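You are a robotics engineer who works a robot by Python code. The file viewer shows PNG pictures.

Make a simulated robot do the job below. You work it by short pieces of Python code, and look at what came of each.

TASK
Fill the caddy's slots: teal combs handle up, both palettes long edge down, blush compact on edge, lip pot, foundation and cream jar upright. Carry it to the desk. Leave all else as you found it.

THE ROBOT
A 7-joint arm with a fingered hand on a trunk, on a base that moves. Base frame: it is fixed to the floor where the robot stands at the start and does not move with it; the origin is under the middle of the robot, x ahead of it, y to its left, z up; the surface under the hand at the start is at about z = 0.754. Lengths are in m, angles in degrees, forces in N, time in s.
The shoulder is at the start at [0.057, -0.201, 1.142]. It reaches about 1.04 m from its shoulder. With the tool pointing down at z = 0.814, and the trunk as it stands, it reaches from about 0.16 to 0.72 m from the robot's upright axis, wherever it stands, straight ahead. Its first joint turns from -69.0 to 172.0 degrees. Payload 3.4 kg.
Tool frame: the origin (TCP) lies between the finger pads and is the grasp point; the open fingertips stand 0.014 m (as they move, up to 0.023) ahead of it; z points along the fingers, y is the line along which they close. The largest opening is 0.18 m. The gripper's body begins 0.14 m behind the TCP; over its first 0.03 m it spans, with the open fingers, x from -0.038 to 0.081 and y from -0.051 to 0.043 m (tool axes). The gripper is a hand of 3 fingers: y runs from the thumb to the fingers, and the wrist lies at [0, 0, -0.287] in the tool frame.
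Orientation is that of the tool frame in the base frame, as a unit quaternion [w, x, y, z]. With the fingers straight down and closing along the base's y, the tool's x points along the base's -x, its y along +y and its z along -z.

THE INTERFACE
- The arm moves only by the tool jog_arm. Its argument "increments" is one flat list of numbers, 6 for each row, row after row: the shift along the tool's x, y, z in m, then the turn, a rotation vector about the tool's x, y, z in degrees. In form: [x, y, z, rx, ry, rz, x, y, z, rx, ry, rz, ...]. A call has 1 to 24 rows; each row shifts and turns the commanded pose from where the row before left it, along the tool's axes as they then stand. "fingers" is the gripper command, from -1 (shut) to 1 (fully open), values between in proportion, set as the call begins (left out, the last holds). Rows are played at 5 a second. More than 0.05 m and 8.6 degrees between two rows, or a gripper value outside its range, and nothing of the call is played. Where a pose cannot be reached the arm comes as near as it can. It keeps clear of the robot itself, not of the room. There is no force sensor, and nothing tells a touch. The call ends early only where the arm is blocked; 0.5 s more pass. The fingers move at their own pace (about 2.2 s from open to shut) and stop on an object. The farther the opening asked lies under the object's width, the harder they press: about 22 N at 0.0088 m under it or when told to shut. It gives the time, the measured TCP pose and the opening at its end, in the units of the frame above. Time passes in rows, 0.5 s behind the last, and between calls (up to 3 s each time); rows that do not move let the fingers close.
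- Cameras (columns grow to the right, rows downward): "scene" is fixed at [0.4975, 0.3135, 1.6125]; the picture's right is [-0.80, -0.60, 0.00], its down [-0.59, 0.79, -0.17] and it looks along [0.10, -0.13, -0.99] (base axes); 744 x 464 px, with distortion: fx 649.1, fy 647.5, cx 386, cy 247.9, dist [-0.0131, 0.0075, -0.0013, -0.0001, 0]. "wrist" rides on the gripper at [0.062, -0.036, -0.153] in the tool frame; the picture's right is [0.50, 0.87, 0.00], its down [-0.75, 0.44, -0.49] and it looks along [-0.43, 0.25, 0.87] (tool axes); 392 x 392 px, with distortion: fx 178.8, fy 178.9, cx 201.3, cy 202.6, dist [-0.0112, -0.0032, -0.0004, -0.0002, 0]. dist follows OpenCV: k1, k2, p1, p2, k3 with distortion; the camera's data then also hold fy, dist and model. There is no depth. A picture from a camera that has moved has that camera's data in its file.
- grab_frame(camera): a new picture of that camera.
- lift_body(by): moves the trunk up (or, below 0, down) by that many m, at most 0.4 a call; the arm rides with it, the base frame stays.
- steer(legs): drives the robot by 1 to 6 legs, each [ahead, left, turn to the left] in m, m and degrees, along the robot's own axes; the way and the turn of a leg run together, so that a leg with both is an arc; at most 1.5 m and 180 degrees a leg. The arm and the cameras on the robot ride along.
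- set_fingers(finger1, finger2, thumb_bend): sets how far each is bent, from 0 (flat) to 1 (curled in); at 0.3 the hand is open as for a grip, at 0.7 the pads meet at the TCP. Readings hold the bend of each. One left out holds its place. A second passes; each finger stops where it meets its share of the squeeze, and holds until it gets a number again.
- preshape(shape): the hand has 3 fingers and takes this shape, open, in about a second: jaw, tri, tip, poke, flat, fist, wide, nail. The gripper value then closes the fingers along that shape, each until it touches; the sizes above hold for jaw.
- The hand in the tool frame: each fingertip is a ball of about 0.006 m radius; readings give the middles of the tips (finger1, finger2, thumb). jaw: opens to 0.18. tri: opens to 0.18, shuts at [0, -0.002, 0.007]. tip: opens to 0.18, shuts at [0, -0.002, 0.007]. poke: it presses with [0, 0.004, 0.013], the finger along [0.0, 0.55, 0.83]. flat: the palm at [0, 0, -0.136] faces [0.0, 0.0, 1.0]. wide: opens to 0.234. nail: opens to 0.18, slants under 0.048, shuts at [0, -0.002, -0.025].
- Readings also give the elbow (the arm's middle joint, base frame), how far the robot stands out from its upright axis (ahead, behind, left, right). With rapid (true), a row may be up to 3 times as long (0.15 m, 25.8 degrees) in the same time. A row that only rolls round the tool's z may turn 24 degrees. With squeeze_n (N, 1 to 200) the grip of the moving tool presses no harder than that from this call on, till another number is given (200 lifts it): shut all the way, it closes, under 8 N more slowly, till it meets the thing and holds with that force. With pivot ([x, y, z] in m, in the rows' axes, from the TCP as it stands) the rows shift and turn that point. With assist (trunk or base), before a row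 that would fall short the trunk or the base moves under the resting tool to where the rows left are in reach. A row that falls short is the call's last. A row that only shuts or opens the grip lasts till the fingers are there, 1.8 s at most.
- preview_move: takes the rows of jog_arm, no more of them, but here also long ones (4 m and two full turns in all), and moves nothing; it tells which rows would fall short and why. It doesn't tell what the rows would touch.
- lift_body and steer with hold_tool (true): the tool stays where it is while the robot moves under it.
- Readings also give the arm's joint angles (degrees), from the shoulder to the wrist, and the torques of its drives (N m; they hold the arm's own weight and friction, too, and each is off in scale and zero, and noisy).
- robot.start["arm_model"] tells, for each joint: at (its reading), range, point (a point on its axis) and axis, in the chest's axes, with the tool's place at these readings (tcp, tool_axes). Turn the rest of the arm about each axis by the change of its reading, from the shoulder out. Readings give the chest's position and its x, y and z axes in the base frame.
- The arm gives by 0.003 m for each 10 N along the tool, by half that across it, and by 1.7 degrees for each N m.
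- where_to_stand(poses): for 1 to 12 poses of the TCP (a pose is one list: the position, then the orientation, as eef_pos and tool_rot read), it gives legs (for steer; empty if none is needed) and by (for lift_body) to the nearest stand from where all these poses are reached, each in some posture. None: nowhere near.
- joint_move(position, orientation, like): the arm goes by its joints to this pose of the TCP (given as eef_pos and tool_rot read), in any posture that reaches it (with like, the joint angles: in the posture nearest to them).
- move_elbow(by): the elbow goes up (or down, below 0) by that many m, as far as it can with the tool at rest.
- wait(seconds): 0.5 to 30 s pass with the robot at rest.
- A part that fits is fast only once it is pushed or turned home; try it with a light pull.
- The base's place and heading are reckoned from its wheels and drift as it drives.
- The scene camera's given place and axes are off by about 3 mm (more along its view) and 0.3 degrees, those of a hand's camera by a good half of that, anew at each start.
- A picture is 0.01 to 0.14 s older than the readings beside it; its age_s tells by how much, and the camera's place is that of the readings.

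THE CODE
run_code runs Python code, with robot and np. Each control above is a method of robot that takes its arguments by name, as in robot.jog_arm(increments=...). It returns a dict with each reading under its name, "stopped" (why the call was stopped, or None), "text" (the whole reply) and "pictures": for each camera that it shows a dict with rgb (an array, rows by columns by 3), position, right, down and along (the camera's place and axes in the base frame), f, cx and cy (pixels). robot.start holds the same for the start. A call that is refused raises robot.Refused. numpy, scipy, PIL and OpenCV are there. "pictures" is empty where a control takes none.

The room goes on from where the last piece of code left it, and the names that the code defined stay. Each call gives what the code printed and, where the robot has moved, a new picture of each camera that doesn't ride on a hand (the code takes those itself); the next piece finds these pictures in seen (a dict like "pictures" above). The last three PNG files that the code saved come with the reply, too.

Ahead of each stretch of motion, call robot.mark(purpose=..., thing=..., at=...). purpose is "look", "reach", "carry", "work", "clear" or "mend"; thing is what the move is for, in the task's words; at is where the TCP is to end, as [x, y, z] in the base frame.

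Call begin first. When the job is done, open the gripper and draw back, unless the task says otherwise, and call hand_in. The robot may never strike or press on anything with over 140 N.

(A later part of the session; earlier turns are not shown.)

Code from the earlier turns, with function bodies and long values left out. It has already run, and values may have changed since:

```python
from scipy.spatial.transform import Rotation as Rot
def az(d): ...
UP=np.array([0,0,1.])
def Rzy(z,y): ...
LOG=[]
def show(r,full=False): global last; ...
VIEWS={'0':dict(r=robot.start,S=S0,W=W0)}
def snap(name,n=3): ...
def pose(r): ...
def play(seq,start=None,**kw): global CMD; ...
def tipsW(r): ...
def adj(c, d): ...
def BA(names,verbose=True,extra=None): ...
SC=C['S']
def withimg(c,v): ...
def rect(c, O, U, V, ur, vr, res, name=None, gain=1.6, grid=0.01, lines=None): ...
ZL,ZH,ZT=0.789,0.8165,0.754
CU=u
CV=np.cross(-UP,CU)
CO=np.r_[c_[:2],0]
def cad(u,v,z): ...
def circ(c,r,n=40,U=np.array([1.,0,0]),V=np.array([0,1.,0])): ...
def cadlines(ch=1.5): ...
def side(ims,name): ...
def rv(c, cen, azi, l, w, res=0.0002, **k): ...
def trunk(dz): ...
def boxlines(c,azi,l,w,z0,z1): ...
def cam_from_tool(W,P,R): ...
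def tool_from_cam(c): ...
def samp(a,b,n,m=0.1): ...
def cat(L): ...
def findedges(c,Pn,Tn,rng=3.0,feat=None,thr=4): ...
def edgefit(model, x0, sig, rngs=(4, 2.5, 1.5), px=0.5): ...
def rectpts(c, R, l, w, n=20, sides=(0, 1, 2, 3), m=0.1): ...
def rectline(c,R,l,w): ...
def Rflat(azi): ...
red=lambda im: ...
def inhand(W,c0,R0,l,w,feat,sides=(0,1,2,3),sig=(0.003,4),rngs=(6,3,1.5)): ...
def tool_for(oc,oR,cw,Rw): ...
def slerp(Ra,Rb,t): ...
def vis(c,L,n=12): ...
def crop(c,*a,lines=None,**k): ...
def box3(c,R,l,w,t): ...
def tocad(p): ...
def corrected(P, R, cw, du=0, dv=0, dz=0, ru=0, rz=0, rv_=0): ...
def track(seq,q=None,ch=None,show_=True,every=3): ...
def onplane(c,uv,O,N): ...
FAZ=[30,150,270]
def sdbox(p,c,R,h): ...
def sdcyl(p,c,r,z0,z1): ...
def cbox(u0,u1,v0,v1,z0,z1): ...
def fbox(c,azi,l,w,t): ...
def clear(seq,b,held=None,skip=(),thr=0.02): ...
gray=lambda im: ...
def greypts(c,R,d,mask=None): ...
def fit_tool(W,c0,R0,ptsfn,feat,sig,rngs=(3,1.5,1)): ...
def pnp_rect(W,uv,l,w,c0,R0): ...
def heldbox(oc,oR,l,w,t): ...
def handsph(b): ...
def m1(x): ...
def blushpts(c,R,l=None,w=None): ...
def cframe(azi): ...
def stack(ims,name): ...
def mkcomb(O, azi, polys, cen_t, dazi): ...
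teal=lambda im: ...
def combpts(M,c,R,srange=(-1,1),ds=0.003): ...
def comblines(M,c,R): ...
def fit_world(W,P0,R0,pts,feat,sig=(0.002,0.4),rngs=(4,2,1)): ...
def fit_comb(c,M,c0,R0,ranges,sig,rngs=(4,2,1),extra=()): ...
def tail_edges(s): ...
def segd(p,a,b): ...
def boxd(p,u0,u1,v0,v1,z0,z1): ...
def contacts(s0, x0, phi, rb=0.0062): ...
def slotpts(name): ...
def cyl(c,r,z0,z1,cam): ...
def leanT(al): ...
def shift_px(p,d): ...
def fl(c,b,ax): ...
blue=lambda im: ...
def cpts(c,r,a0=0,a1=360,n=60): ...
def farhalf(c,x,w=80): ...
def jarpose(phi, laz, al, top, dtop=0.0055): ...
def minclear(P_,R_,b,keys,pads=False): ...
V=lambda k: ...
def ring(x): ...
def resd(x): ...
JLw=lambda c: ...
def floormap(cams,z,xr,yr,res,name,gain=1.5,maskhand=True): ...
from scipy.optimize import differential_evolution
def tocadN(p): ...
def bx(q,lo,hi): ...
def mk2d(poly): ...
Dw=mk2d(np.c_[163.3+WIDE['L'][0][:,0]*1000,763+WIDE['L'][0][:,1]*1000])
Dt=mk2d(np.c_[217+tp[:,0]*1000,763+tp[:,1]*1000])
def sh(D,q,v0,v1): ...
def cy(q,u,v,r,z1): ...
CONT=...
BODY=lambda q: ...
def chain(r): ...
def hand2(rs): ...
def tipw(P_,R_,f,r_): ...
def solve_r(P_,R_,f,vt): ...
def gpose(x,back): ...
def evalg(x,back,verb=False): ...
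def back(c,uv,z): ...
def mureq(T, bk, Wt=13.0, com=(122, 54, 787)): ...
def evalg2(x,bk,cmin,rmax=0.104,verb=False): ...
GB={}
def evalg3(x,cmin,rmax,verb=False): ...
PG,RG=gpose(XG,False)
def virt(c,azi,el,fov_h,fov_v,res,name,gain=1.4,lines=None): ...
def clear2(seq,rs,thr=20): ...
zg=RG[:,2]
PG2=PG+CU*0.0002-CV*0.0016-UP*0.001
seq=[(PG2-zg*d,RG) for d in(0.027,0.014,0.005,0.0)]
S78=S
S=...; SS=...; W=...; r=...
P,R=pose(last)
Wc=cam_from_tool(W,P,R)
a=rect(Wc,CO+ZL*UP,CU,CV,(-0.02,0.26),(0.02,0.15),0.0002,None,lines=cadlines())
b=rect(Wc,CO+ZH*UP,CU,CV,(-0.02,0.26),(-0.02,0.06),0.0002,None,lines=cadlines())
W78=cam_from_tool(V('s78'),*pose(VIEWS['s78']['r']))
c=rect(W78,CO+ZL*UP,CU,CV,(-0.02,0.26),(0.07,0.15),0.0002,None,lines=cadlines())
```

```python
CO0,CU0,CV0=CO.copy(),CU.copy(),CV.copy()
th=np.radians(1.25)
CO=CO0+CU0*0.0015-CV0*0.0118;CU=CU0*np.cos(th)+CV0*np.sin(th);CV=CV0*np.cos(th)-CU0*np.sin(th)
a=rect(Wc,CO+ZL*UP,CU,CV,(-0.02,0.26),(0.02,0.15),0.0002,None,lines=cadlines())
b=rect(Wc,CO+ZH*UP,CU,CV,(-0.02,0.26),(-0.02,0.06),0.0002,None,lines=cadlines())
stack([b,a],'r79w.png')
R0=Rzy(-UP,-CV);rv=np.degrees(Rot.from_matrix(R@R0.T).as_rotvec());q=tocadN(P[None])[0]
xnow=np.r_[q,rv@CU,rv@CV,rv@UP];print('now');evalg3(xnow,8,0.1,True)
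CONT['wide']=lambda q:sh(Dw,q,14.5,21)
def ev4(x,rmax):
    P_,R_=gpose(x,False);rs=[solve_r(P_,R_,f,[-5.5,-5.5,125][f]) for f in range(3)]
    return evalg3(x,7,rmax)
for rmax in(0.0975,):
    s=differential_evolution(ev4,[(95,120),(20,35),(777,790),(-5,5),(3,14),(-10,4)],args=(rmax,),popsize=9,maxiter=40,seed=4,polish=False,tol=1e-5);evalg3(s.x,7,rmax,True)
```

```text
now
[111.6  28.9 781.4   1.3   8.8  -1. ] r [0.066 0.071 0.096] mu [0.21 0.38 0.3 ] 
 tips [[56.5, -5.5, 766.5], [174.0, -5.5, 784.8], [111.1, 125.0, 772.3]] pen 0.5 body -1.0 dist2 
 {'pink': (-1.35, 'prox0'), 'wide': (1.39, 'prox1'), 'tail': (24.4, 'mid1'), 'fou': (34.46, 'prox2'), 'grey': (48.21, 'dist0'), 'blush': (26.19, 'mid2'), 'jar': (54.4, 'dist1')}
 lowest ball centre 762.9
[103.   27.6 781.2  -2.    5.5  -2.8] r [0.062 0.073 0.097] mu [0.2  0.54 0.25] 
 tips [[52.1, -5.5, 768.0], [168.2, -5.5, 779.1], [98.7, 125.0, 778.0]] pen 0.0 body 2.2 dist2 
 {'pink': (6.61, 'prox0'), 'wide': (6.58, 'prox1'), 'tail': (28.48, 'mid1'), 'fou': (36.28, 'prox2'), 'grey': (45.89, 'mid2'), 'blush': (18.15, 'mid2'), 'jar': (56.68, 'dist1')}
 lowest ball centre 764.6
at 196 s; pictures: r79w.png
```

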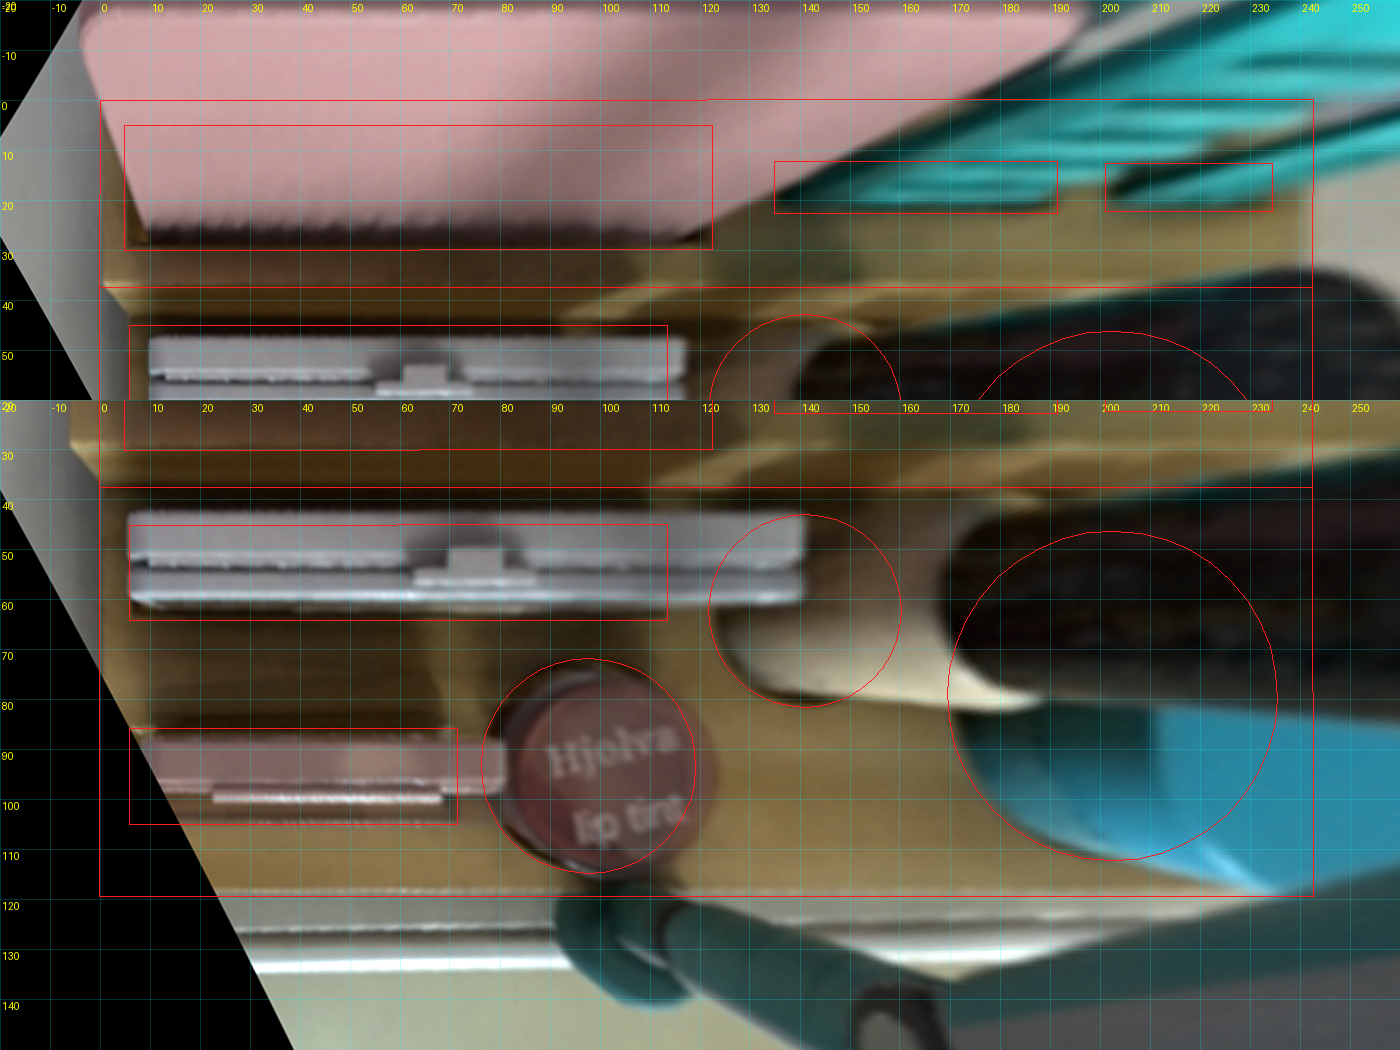

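```python
def ev5(x):
    P_,R_=gpose(x,False);T=tocadN(tipw(P_,R_,2,0.0975)[None])[0]
    return evalg3(x,6,0.099)+0.1*abs(T[1]-126.3)+0.02*max(0,107-T[0])
s=differential_evolution(ev5,[(100,120),(20,35),(777,790),(-5,5),(3,14),(-10,4)],popsize=9,maxiter=45,seed=5,polish=False,tol=1e-5);evalg3(s.x,7,0.099,True);X5=s.x
P5,R5_=gpose(X5,False);print(tocadN(np.array([tipw(P5,R5_,2,0.0981),tipw(P,R,2,0.0981)])),(P5-P)*1000,np.degrees(Rot.from_matrix(R5_@R.T).as_rotvec()))
```

```text
[109.5  28.6 781.5  -2.    5.6  -1.1] r [0.067 0.071 0.096] mu [0.25 0.47 0.23] 
 tips [[53.2, -5.5, 767.7], [172.0, -5.5, 779.3], [108.2, 125.0, 777.9]] pen 0 body 2.2 dist2 
 {'pink': (4.42, 'prox0'), 'wide': (4.25, 'prox1'), 'tail': (25.57, 'mid1'), 'fou': (30.03, 'prox2'), 'grey': (46.4, 'mid2'), 'blush': (26.44, 'mid2'), 'jar': (55.71, 'dist1')}
 lowest ball centre 764.7
[[108.0897 126.8886 778.8635]
 [110.9241 126.8453 773.0641]] [0.2424 2.1049 0.0748] [ 3.1984  3.3482 -0.2469]
at 196 s; pictures: none, as the robot has not moved
```

```python
r=play([(P+(P5-P)*0.5+CV*0.001,slerp(R,R5_,0.5)),(P5,R5_)],start=(P,R))
S81,W81=snap('s81')
r=robot.set_fingers(finger1=0.7,finger2=0.7);show(r)
print(tocadN(tipsW(r)).round(1),r['joint torques'])
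S,W=snap('s82');SS=withimg(SC,S);P,R=pose(last);Wc=cam_from_tool(W,P,R)
side([crop(W81,0,0,392,392,2,None,grid=None,gain=1.3),crop(Wc,0,0,392,392,2,None,grid=None,gain=1.3,lines=cadlines()[:2])],'w82.png')
rect(SS,CO+ZL*UP,CU,CV,(-0.02,0.27),(-0.06,0.14),0.0002,'r82s.png',lines=cadlines())
```

```text
t 196.8 pos [0.5026, 0.1798, 0.7788] q [0.027, 0.706, 0.706, -0.043] w 0.1789 stopped None
  joints [85.8, 42.7, -109.6, 98.8, 79.3, -73.1, 59.2] elbow [0.2551, -0.0129, 1.2081] base [-0.0746, 0.4254, -0.1]
  bend [0.3, 0.3, 0.3] tips [[0.083, 0.0485, 0.0072], [-0.0827, 0.0478, 0.007], [-0.0002, -0.0951, 0.0081]]
  err mm [-2.3  1.4 -2.7] deg [-0.02 -0.67  0.38] rows 2
t 198.2 pos [0.5101, 0.1802, 0.7799] q [0.032, 0.707, 0.706, -0.037] w 0.1256 stopped None
  joints [85.9, 42.9, -109.5, 99.0, 78.4, -72.5, 59.5] elbow [0.2522, -0.0158, 1.2061] base [-0.0744, 0.4254, -0.1]
  bend [0.46, 0.46, 0.28] tips [[0.0511, 0.0296, 0.0145], [-0.0502, 0.0295, 0.0137], [0.0002, -0.1016, 0.0049]]
[[ 58.7  -6.7 760.3]
 [159.5  -5.2 771. ]
 [106.6 125.1 775.7]] [23.6, 0.76, 10.14, 1.97, 0.76, -0.92, 0.1]
at 198 s; pictures: scene, w82.png, r82s.png
```

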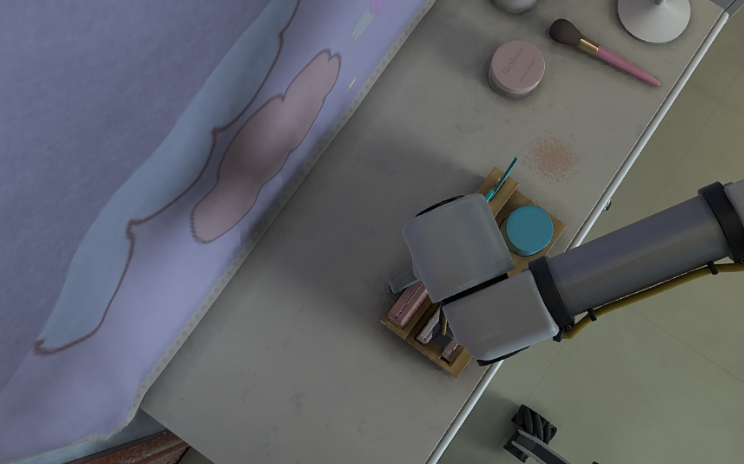

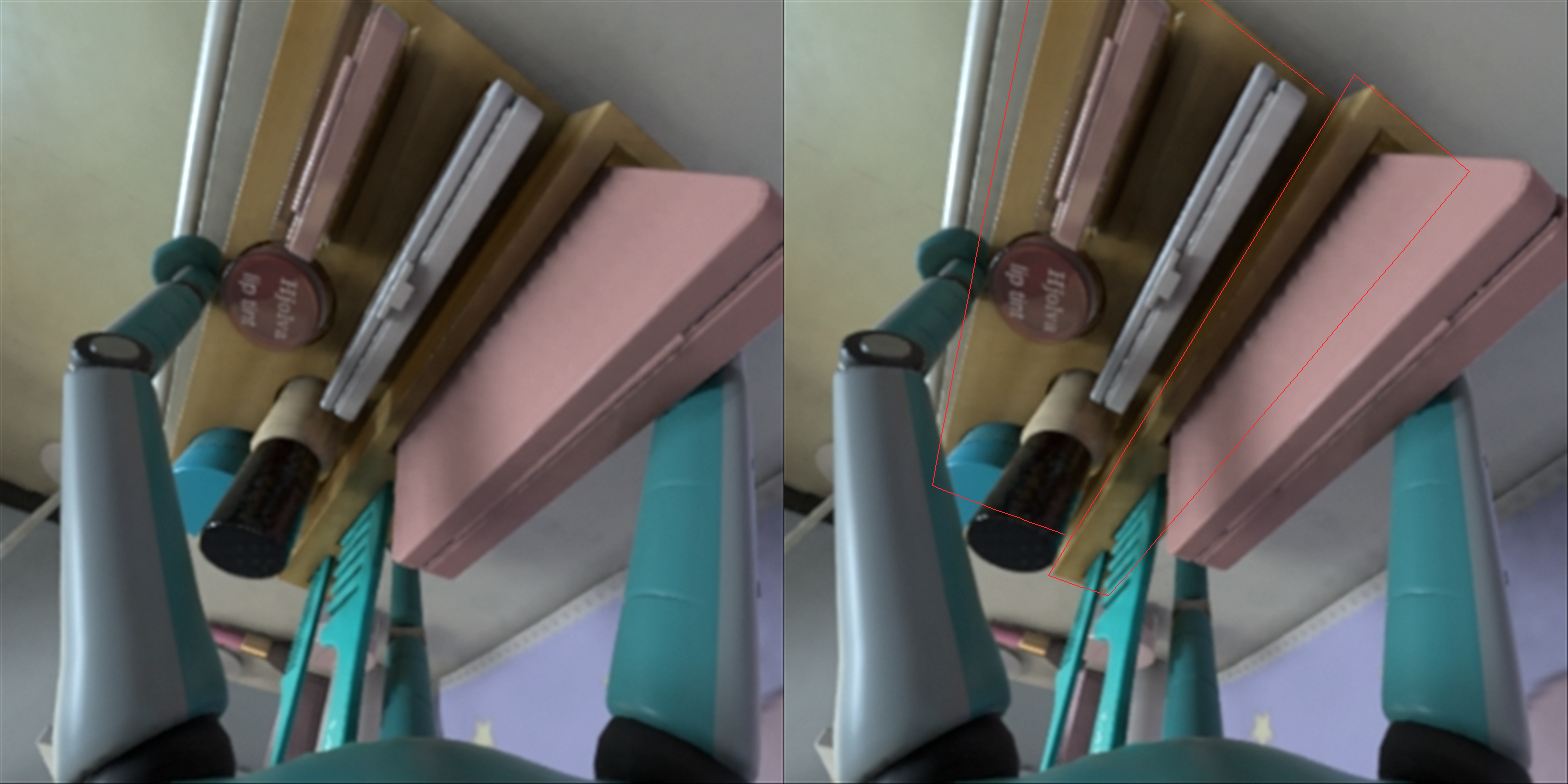

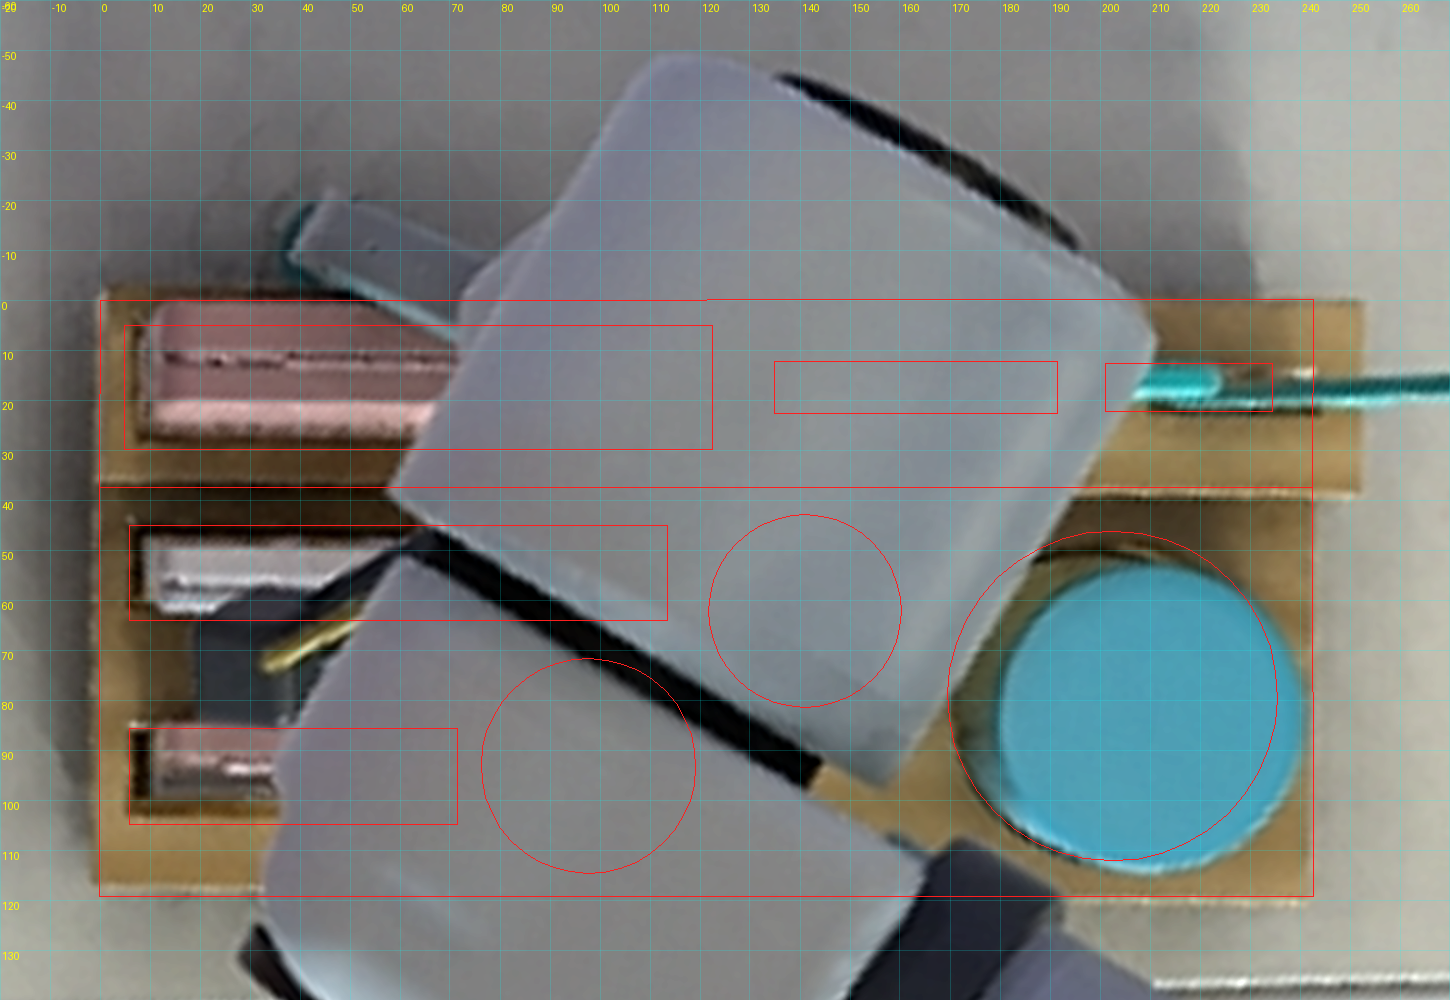

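```python
robot.mark(purpose='carry',thing='caddy',at=[0.50,0.18,0.90])
S82,W82=S,W
r=play([(P5+UP*d/1000,R5_) for d in(1.5,4,7,11,15)],start=(P5,R5_))
print(tocadN(tipsW(r)).round(1),r['joint torques'])
S,W=snap('s83');SS=withimg(SC,S);P,R=pose(last);Wc=cam_from_tool(W,P,R)
side([crop(W82,0,0,392,392,2,None,grid=None,gain=1.3),crop(Wc,0,0,392,392,2,None,grid=None,gain=1.3)],'w83.png')
rect(SS,CO+ZL*UP,CU,CV,(-0.02,0.27),(-0.06,0.14),0.0002,'r83s.png',lines=cadlines())
```

```text
t 199.8 pos [0.5078, 0.1773, 0.7972] q [0.026, 0.706, 0.707, -0.042] w 0.1118 stopped None
  joints [87.2, 43.3, -108.5, 99.4, 80.5, -74.7, 58.5] elbow [0.2516, -0.0199, 1.2175] base [-0.0745, 0.4254, -0.1]
  bend [0.5, 0.51, 0.3] tips [[0.0448, 0.0221, 0.0151], [-0.0429, 0.022, 0.0153], [-0.0009, -0.0963, 0.0075]]
  err mm [ 2.9 -1.1  0.7] deg [ 0.15 -0.67  0.46] rows 5
[[ 67.7   3.6 777.4]
 [155.1   4.6 785.6]
 [111.1 122.3 792. ]] [23.64, 0.04, 10.5, 2.53, 0.93, -0.87, 0.12]
at 200 s; pictures: scene, w83.png, r83s.png
```

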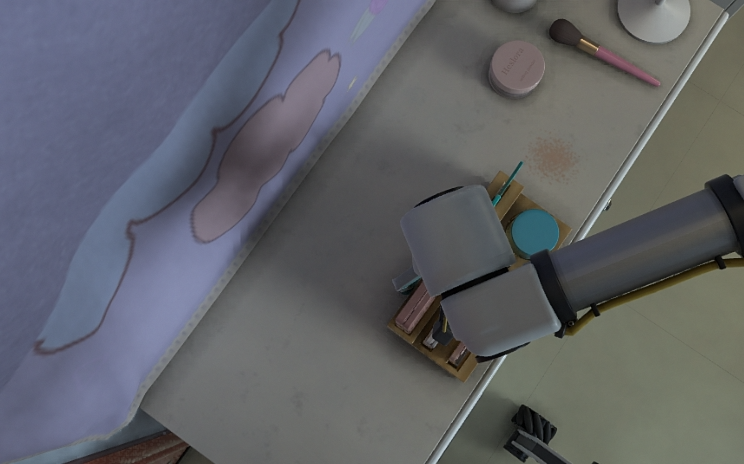

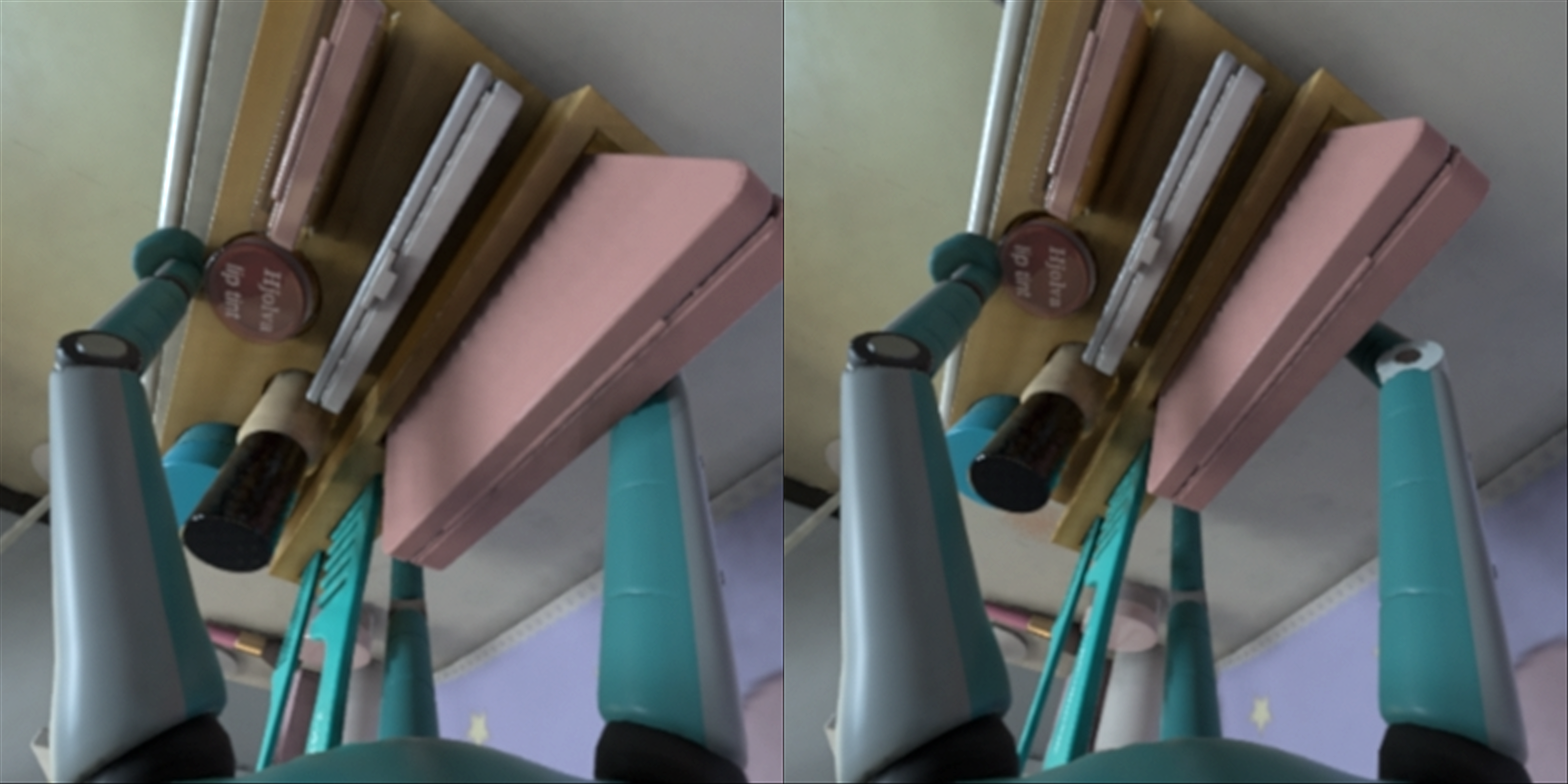

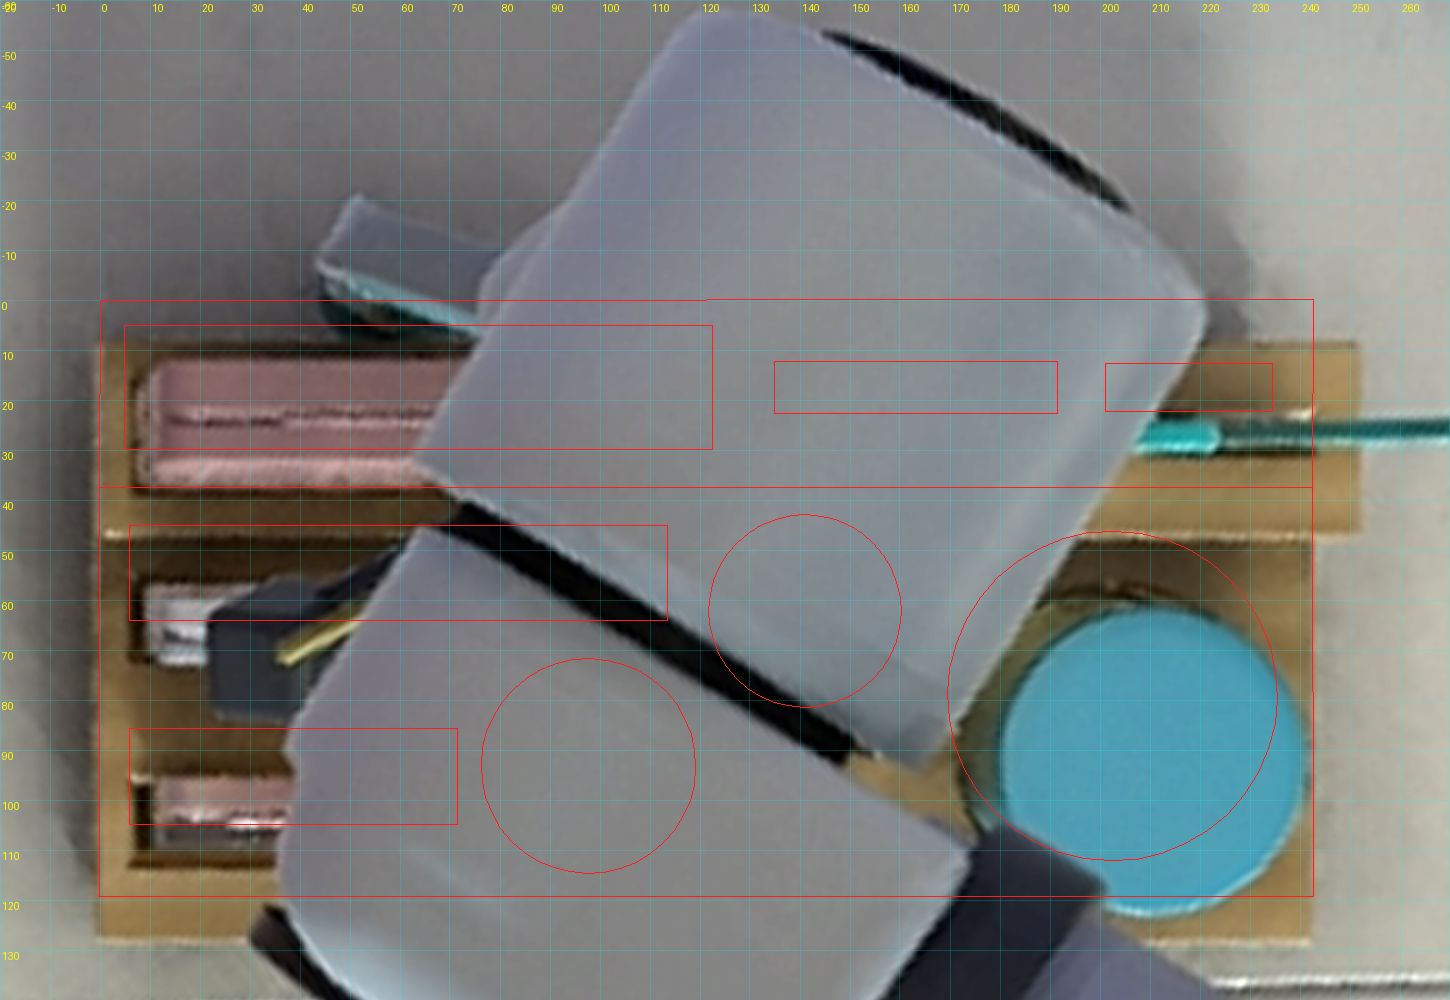

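```python
S83,W83=S,W
S,W=snap('s84')
print(np.abs(W['rgb'].astype(float)-W83['rgb']).mean(),np.abs(S['rgb'].astype(float)-S83['rgb']).mean())
for k in('s77','s78','s79','s81','s82','s83'):
    q=VIEWS[k]['r'];print(k,q['t'],q['eef_pos'],q['joint torques'],q['fingertips'],q['shape'])
print(VIEWS['s82']['r']['text'])
side([crop(V(k),60,90,180,190,5,None,grid=None,gain=1.7) for k in('s81','s82','s84')],'thumb.png')
for q in LOG:
    if 'fingertips' in q and 6<q['t']<100:print(q['t'],q['shape'],q['gripper_width'],q['bend'],q['fingertips'])
```

```text
2.0402610023601278 0.5123149950562353
s77 192.5 [0.5058, 0.181, 0.8179] [24.7, -1.08, 12.1, -0.93, -0.81, 0.11, -0.01] [[0.1004, 0.0584, -0.0048], [-0.0998, 0.0583, -0.0046], [-0.0006, -0.1155, -0.0063]] wide
s78 193.7 [0.5049, 0.1771, 0.7824] [24.77, 0.17, 11.6, -0.03, -0.82, 0.15, 0.04] [[0.1004, 0.0584, -0.0048], [-0.0998, 0.0583, -0.0046], [-0.0006, -0.1155, -0.0063]] wide
s79 195.9 [0.5047, 0.1763, 0.7814] [27.16, 0.42, 13.17, -2.08, -2.26, 1.15, 0.04] [[0.083, 0.0485, 0.0072], [-0.0827, 0.0478, 0.007], [0.0005, -0.0981, 0.0061]] wide
s81 196.8 [0.5026, 0.1798, 0.7788] [28.66, 0.08, 15.46, -2.45, -2.08, 1.35, -0.02] [[0.083, 0.0485, 0.0072], [-0.0827, 0.0478, 0.007], [-0.0002, -0.0951, 0.0081]] wide
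s82 198.2 [0.5101, 0.1802, 0.7799] [23.6, 0.76, 10.14, 1.97, 0.76, -0.92, 0.1] [[0.0511, 0.0296, 0.0145], [-0.0502, 0.0295, 0.0137], [0.0002, -0.1016, 0.0049]] fingers
s83 199.8 [0.5078, 0.1773, 0.7972] [23.64, 0.04, 10.5, 2.53, 0.93, -0.87, 0.12] [[0.0448, 0.0221, 0.0151], [-0.0429, 0.022, 0.0153], [-0.0009, -0.0963, 0.0075]] fingers
t: 198.2
eef_pos: [0.5101, 0.1802, 0.7799]
tool_rot: [0.032, 0.707, 0.706, -0.037]
gripper_width: 0.1256
shape: fingers
bend: [0.46, 0.46, 0.28]
fingertips: [[0.0511, 0.0296, 0.0145], [-0.0502, 0.0295, 0.0137], [0.0002, -0.1016, 0.0049]]
joint angles: [85.9, 42.9, -109.5, 99.0, 78.4, -72.5, 59.5]
joint torques: [23.6, 0.76, 10.14, 1.97, 0.76, -0.92, 0.1]
elbow: [0.2522, -0.0158, 1.2061]
trunk travel left (down, up): [-0.356, 0.186]
robot x, y, heading: [-0.0744, 0.4254, -0.1]
stands out: [0.638, 0.272, 0.268, 0.527]
chest position: [-0.06, 0.4197, 1.2495]
chest axes: [[0.9993, -0.0025, -0.0369], [0.0027, 1.0, 0.0045], [0.0369, -0.0046, 0.9993]]
7.4 jaw 0.0608 [0.57, 0.56, 0.56] [[0.0318, 0.0177, 0.0075], [-0.0319, 0.0175, 0.0088], [0.0004, -0.0372, 0.0085]]
9.5 jaw 0.0606 [0.57, 0.56, 0.56] [[0.0318, 0.0177, 0.0075], [-0.0319, 0.0175, 0.0088], [0.0004, -0.0372, 0.0085]]
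11.0 jaw 0.0324 [0.63, 0.62, 0.63] [[0.018, 0.0106, 0.0072], [-0.0211, 0.0145, 0.0071], [0.0001, -0.0221, 0.0072]]
14.2 jaw 0.0324 [0.64, 0.62, 0.63] [[0.018, 0.0106, 0.0072], [-0.0216, 0.013, 0.0074], [0.0001, -0.0221, 0.0072]]
15.5 jaw 0.0324 [0.64, 0.62, 0.63] [[0.0179, 0.0095, 0.0074], [-0.0216, 0.013, 0.0074], [0.0, -0.0232, 0.0066]]
17.3 jaw 0.0514 [0.58, 0.58, 0.58] [[0.0283, 0.0167, 0.0069], [-0.028, 0.0158, 0.0071], [-0.0001, -0.0316, 0.0069]]
18.9 jaw 0.0514 [0.58, 0.58, 0.58] [[0.0283, 0.0167, 0.0069], [-0.028, 0.0158, 0.0071], [-0.0001, -0.0316, 0.0069]]
23.6 fingers 0.1245 [0.37, 0.65, 0.37] [[0.0696, 0.0403, 0.0065], [-0.0154, 0.0088, 0.0073], [0.0001, -0.0813, 0.0073]]
25.5 fingers 0.1245 [0.37, 0.65, 0.37] [[0.0696, 0.0403, 0.0065], [-0.0154, 0.0088, 0.0073], [0.0001, -0.0813, 0.0073]]
28.7 fingers 0.1041 [0.41, 0.71, 0.41] [[0.0615, 0.0361, 0.0093], [-0.0016, 0.0009, 0.0046], [-0.0004, -0.0656, 0.0091]]
33.4 fingers 0.1042 [0.41, 0.72, 0.41] [[0.0615, 0.0361, 0.0093], [-0.0012, -0.0002, 0.0043], [-0.0004, -0.0656, 0.0091]]
36.0 fingers 0.1042 [0.41, 0.72, 0.41] [[0.0615, 0.0361, 0.0093], [-0.0012, -0.0002, 0.0043], [-0.0004, -0.0656, 0.0091]]
38.7 fingers 0.1207 [0.38, 0.68, 0.38] [[0.0677, 0.0388, 0.0072], [-0.0087, 0.0053, 0.0072], [0.0, -0.0769, 0.0065]]
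45.9 fingers 0.1138 [0.4, 0.85, 0.4] [[0.064, 0.0364, 0.0065], [0.0272, -0.0147, -0.0268], [0.0004, -0.0739, 0.0067]]
47.2 fingers 0.1138 [0.4, 0.85, 0.4] [[0.064, 0.0364, 0.0065], [0.0272, -0.0147, -0.0268], [0.0004, -0.0739, 0.0067]]
49.4 fingers 0.094 [0.44, 0.85, 0.47] [[0.0542, 0.0378, 0.0076], [0.0272, -0.0147, -0.0268], [0.0, -0.0576, 0.0082]]
54.5 fingers 0.094 [0.44, 0.85, 0.47] [[0.0533, 0.0368, 0.0072], [0.0272, -0.0147, -0.0268], [0.0, -0.0576, 0.0082]]
56.5 fingers 0.094 [0.44, 0.85, 0.47] [[0.0533, 0.0368, 0.0072], [0.0272, -0.0147, -0.0268], [0.0, -0.0576, 0.0082]]
57.1 fingers 0.094 [0.44, 0.85, 0.47] [[0.0533, 0.0368, 0.0072], [0.0272, -0.0147, -0.0268], [0.0, -0.0576, 0.0082]]
59.6 fingers 0.1092 [0.4, 0.85, 0.42] [[0.0647, 0.0372, 0.0075], [0.0272, -0.0147, -0.0268], [0.0004, -0.0693, 0.0079]]
65.4 fingers 0.0728 [0.51, 0.85, 0.5] [[0.0436, 0.0249, 0.0072], [0.0272, -0.0147, -0.0268], [0.0001, -0.0517, 0.0077]]
66.9 fingers 0.0728 [0.51, 0.85, 0.5] [[0.0436, 0.0249, 0.0072], [0.0272, -0.0147, -0.0268], [0.0001, -0.0517, 0.0077]]
69.3 fingers 0.0511 [0.55, 0.85, 0.6] [[0.0321, 0.0232, 0.01], [0.0272, -0.0147, -0.0268], [0.0002, -0.0339, 0.0095]]
74.3 fingers 0.0505 [0.55, 0.85, 0.6] [[0.0321, 0.0232, 0.01], [0.0272, -0.0147, -0.0268], [0.0002, -0.0339, 0.0095]]
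76.1 fingers 0.0505 [0.55, 0.85, 0.6] [[0.0321, 0.0232, 0.01], [0.0272, -0.0147, -0.0268], [0.0002, -0.0339, 0.0095]]
78.7 fingers 0.0614 [0.51, 0.85, 0.56] [[0.042, 0.0254, 0.0083], [0.0272, -0.0147, -0.0268], [-0.0007, -0.0396, 0.0083]]
81.3 nail 0.0662 [0.55, 0.55, 0.48] [[0.0359, 0.02, 0.0035], [-0.0349, 0.0201, 0.0031], [0.0002, -0.0373, -0.0044]]
86.8 nail 0.0307 [0.69, 0.69, 0.48] [[0.0191, 0.0115, -0.0253], [-0.0178, 0.0106, -0.025], [0.0003, -0.021, -0.0248]]
88.0 nail 0.0307 [0.69, 0.69, 0.48] [[0.0191, 0.0115, -0.0253], [-0.0178, 0.0106, -0.025], [0.0003, -0.021, -0.0248]]
89.0 nail 0.0307 [0.69, 0.69, 0.48] [[0.0191, 0.0115, -0.0253], [-0.0178, 0.0106, -0.025], [-0.0001, -0.0215, -0.0263]]
89.9 nail 0.0124 [0.72, 0.72, 0.48] [[0.0107, 0.0067, -0.0237], [-0.0098, 0.0061, -0.0254], [0.0, -0.0107, -0.0248]]
91.3 nail 0.0015 [0.75, 0.74, 0.48] [[0.0045, 0.0022, -0.0251], [-0.0066, 0.0033, -0.0247], [0.0001, -0.008, -0.025]]
94.7 nail 0.046 [0.64, 0.64, 0.48] [[0.0259, 0.0135, -0.0247], [-0.0245, 0.0147, -0.0258], [0.0003, -0.0296, -0.0253]]
95.9 nail 0.0472 [0.64, 0.64, 0.48] [[0.0255, 0.014, -0.0252], [-0.0256, 0.0138, -0.0252], [0.0003, -0.0296, -0.0253]]
96.7 nail 0.0336 [0.68, 0.69, 0.48] [[0.019, 0.0113, -0.0256], [-0.0182, 0.0114, -0.0244], [0.0008, -0.0242, -0.0252]]
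98.2 nail 0.0188 [0.75, 0.73, 0.48] [[0.006, 0.002, -0.029], [-0.0093, 0.0049, -0.0292], [-0.0004, -0.0153, -0.0287]]
at 200 s; pictures: thumb.png
```

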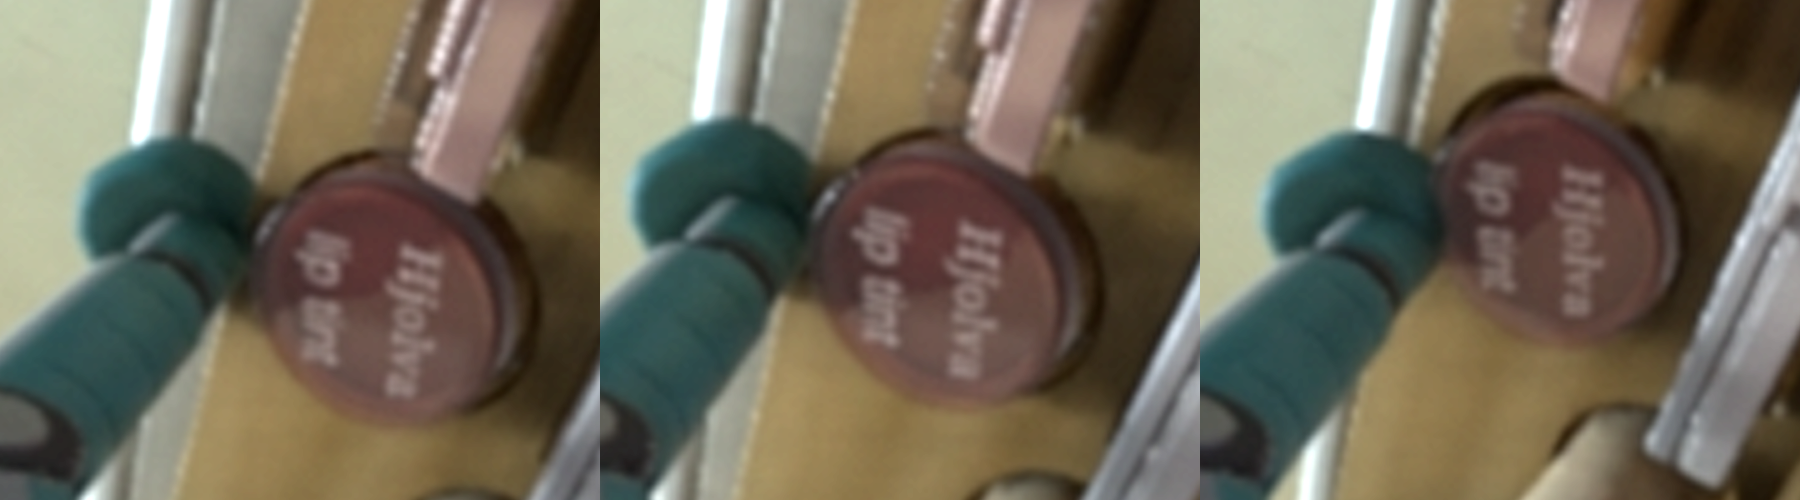

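```python
robot.mark(purpose='mend',thing='caddy',at=[0.497,0.178,0.783])
r=robot.preshape(shape='wide');show(r);print(r['joint torques'])
S,W=snap('s85',n=5);SS=withimg(SC,S);P,R=pose(last);Wc=cam_from_tool(W,P,R)
a=rect(Wc,CO+ZL*UP,CU,CV,(-0.02,0.26),(0.02,0.15),0.0002,None,lines=cadlines())
b=rect(Wc,CO+ZH*UP,CU,CV,(-0.02,0.26),(-0.02,0.06),0.0002,None,lines=cadlines())
stack([b,a],'r85w.png')
rect(SS,CO+ZL*UP,CU,CV,(-0.02,0.27),(-0.06,0.15),0.0002,'r85s.png',lines=cadlines())
```

```text
t 200.7 pos [0.5047, 0.1781, 0.7961] q [0.024, 0.707, 0.706, -0.043] w 0.1826 stopped None
  joints [87.0, 43.3, -108.6, 99.6, 80.4, -74.6, 58.8] elbow [0.2518, -0.0177, 1.2135] base [-0.0746, 0.4254, -0.1]
  bend [0.45, 0.46, 0.31] tips [[0.0544, 0.0279, 0.0162], [-0.053, 0.0292, 0.0159], [0.0003, -0.102, 0.0043]]
[25.51, 0.63, 11.76, -0.26, -0.73, 0.19, 0.03]
at 201 s; pictures: scene, r85w.png, r85s.png
```

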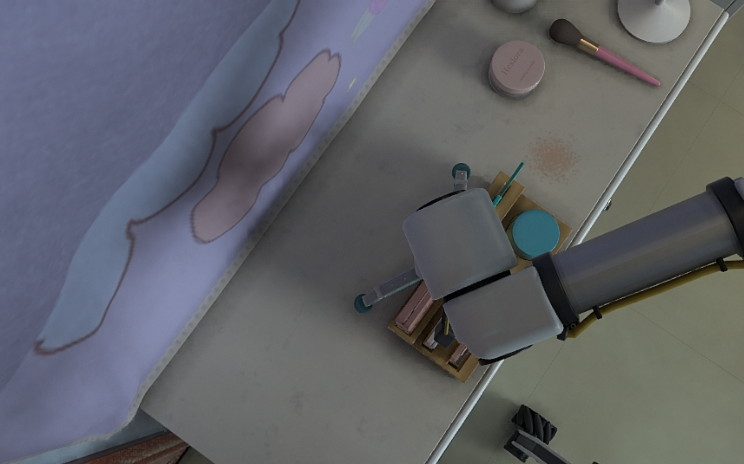

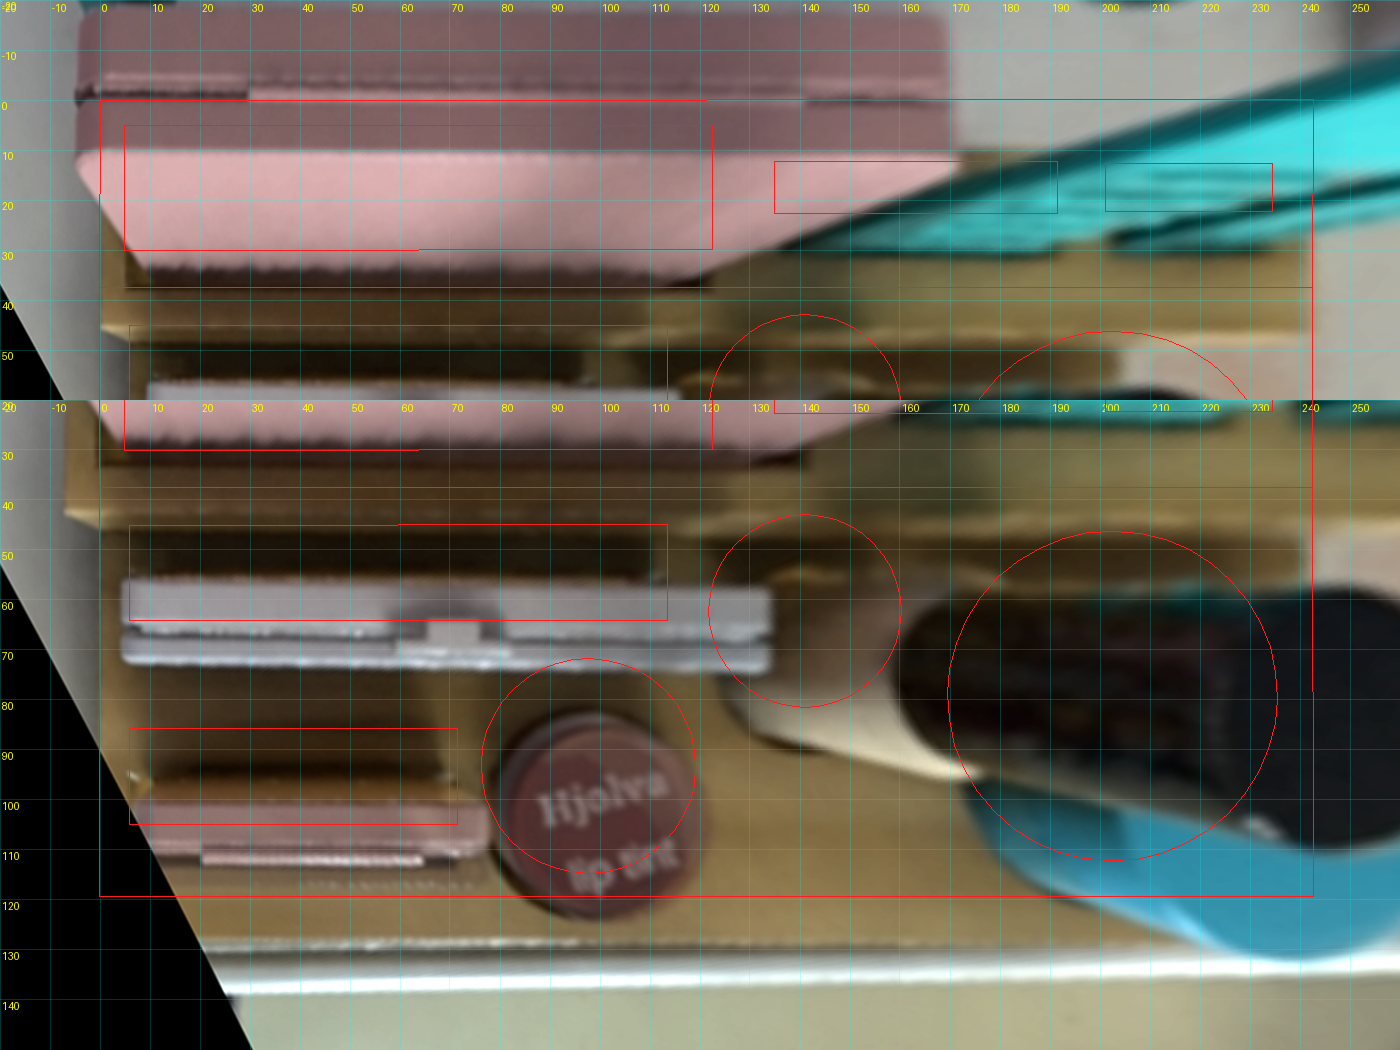

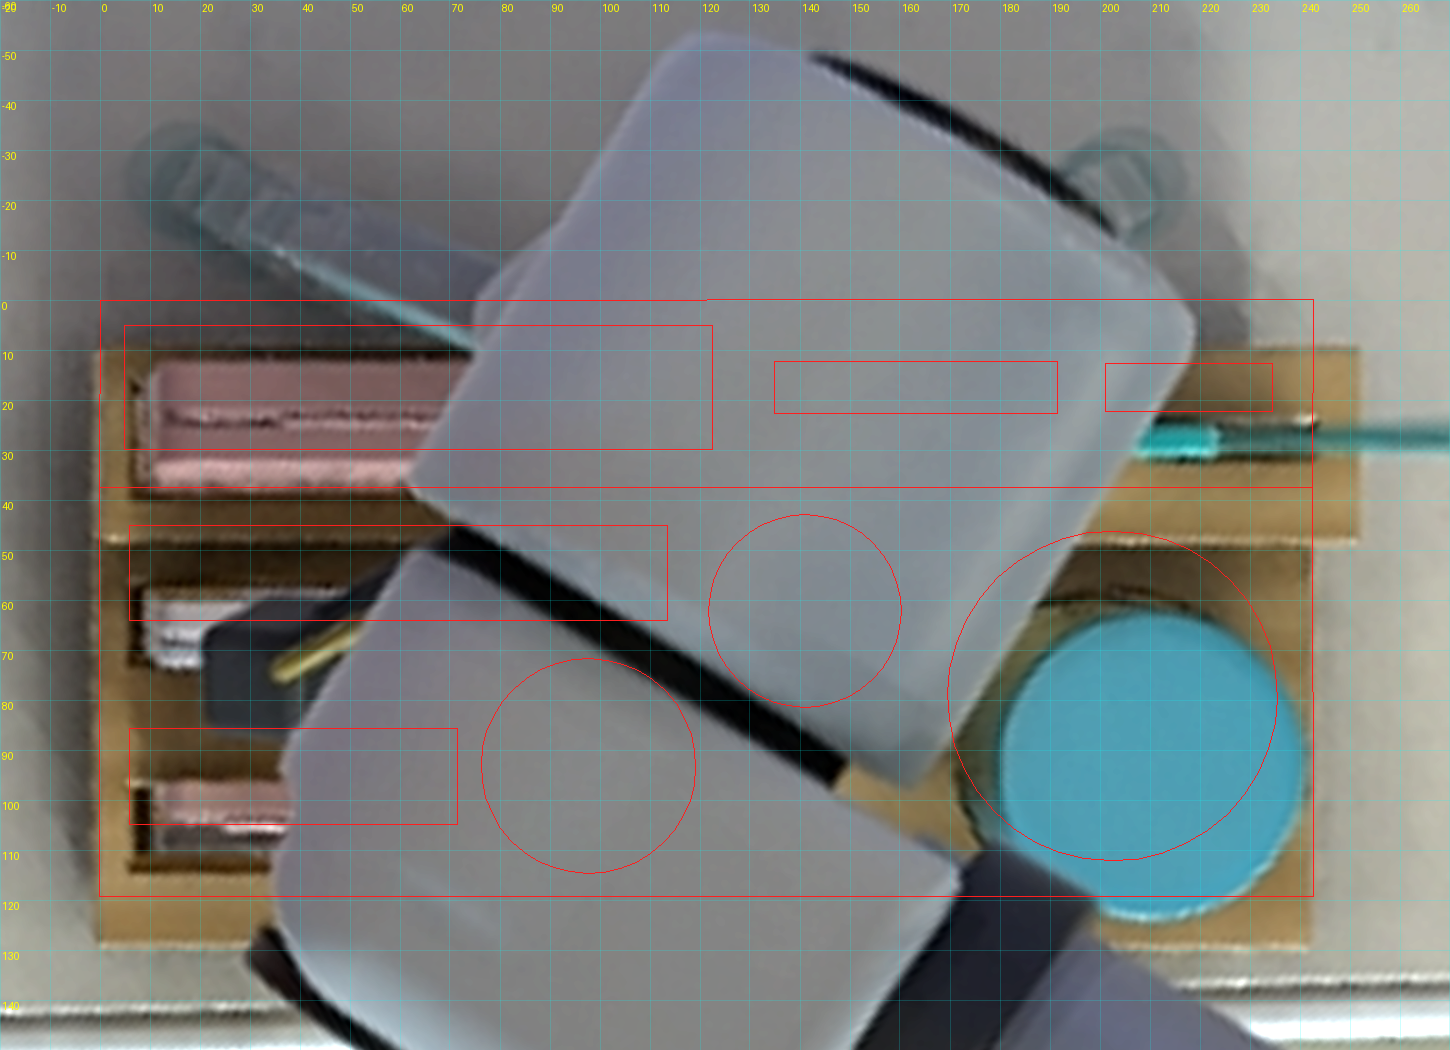

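```python
S,W=snap('s86',n=4);SS=withimg(SC,S);Wc=cam_from_tool(W,P,R)
th=np.radians(0.15)
CO=CO+CV*0.0098-CU*0.0003;CU,CV=CU*np.cos(th)+CV*np.sin(th),CV*np.cos(th)-CU*np.sin(th)
CONT['wide']=lambda q:sh(Dw,q,14.5,21);CONT['tail']=lambda q:sh(Dt,q,9.5,22);CONT['pink']=lambda q:bx(q,(8,3.3,780),(119.5,25,864.5))
def solve_g(P_,R_,f,axis,val):
    r_=0.08
    for i in range(4):
        e=(tipw(P_,R_,f,r_)-CO)@axis*1000-val;d=(R_@az(FAZ[f]))@axis*1000;r_=np.clip(r_-e/d,0.02,0.135)
    return r_
def mu2(T,Wt=14.,com=(122,54,787),Nn=(8,22,22)):
    C=T.copy();C[0,0]=0;C[1,1]=0;C[2,1]=119.3;C=C-com
    nn=[np.array([1,0,0]),np.array([0,1,0]),np.array([0,-1,0])];tt=[([0,1,0],[0,0,1]),([1,0,0],[0,0,1]),([1,0,0],[0,0,1])]
    A=np.zeros((6,6));b=np.zeros(6);b[2]=Wt
    for i in range(3):
        n=nn[i]*Nn[i];b[:3]-=n;b[3:]-=np.cross(C[i],n)
        for j,e in enumerate(tt[i]):A[:3,2*i+j]=np.array(e)*Nn[i];A[3:,2*i+j]=np.cross(C[i],e)*Nn[i]
    return np.linalg.norm(np.linalg.lstsq(A,b,rcond=None)[0].reshape(3,2),axis=1)
def evalT(x,cmin=7,verb=False):
    P_,R_=gpose(x,False)
    rs=[solve_g(P_,R_,0,CU,-5.3),solve_g(P_,R_,1,CV,-4.5),solve_g(P_,R_,2,CV,123.8)]
    T=tocadN(np.array([tipw(P_,R_,f,rs[f]) for f in range(3)]))
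    pen=max(0,T[0,2]-778)+max(0,T[2,2]-776)+max(0,T[1,2]-803)+sum(max(0,767-T[f,2]) for f in range(3))+sum(max(0,r_*1000-88) for r_ in rs)
    # how far each last link stands off the top edge, beyond its tip
    off=[]
    for f,(ax,sg,top) in enumerate(((0,-1,789),(1,-1,816.5),(1,1,789))):
        c=chain(rs[f]);D=tocadN((P_+R_@(az(FAZ[f])*c[1][0]+UP*c[1][1]))[None])[0];off.append(sg*(D[ax]-T[f,ax])*min(1,(top-T[f,2])/(D[2]-T[f,2])))
    pen+=2*max(0,3.5-off[2])+2*max(0,3.5-off[1])+max(0,2-off[0])
    S_,N=hand2(rs);q=tocadN(S_[:,:3]@R_.T+P_);o={}
    for k,g in CONT.items():
        d=g(q)-S_[:,3]*1000;o[k]=(round(float(d.min()),2),N[d.argmin()])
    mu=np.max([mu2(T,com=(u,54,787)) for u in(114,130)],0)
    if verb:print(np.round(x,1),'r',np.round(rs,3),'mu',mu.round(2),'off',np.round(off,1),'\n tips',T.round(1).tolist(),'pen',round(pen,1),'\n',o);return rs
    return mu.max()+0.05*pen+0.05*max(0,cmin-min(v[0] for v in o.values()))
for cmin in(5,8):
    s=differential_evolution(evalT,[(65,100),(45,75),(770,800),(-10,12),(-5,12),(20,45)],args=(cmin,),popsize=9,maxiter=45,seed=5,polish=False,tol=1e-5);evalT(s.x,cmin,True);GB['T',cmin]=s.x
rect(Wc,CO+ZL*UP,CU,CV,(-0.02,0.26),(0.02,0.15),0.0002,'r86.png',lines=cadlines())
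```

```text
[ 81.7  47.6 783.1   3.9   3.8  24. ] r [0.088 0.064 0.084] mu [0.12 0.4  0.4 ] off [2.1 8.1 3.5] 
 tips [[-5.3, 37.7, 772.5], [119.6, -4.5, 782.1], [116.5, 123.8, 771.8]] pen 0.0 
 {'pink': (3.6, 'prox1'), 'wide': (21.39, 'mid1'), 'tail': (72.31, 'mid1'), 'fou': (41.92, 'prox2'), 'grey': (10.18, 'mid0'), 'blush': (38.06, 'mid0'), 'jar': (62.24, 'dist2')}
[ 80.8  45.  783.4   2.2   7.2  24.6] r [0.088 0.06  0.087] mu [0.17 0.38 0.38] off [4.2 9.3 1.9] 
 tips [[-5.3, 36.1, 767.1], [116.2, -4.5, 783.6], [118.0, 123.8, 775.6]] pen 3.2 
 {'pink': (6.64, 'dist1'), 'wide': (24.59, 'dist1'), 'tail': (78.12, 'mid1'), 'fou': (43.67, 'prox2'), 'grey': (13.73, 'mid0'), 'blush': (37.84, 'mid2'), 'jar': (61.75, 'dist2')}
at 201 s; pictures: r86.png
```

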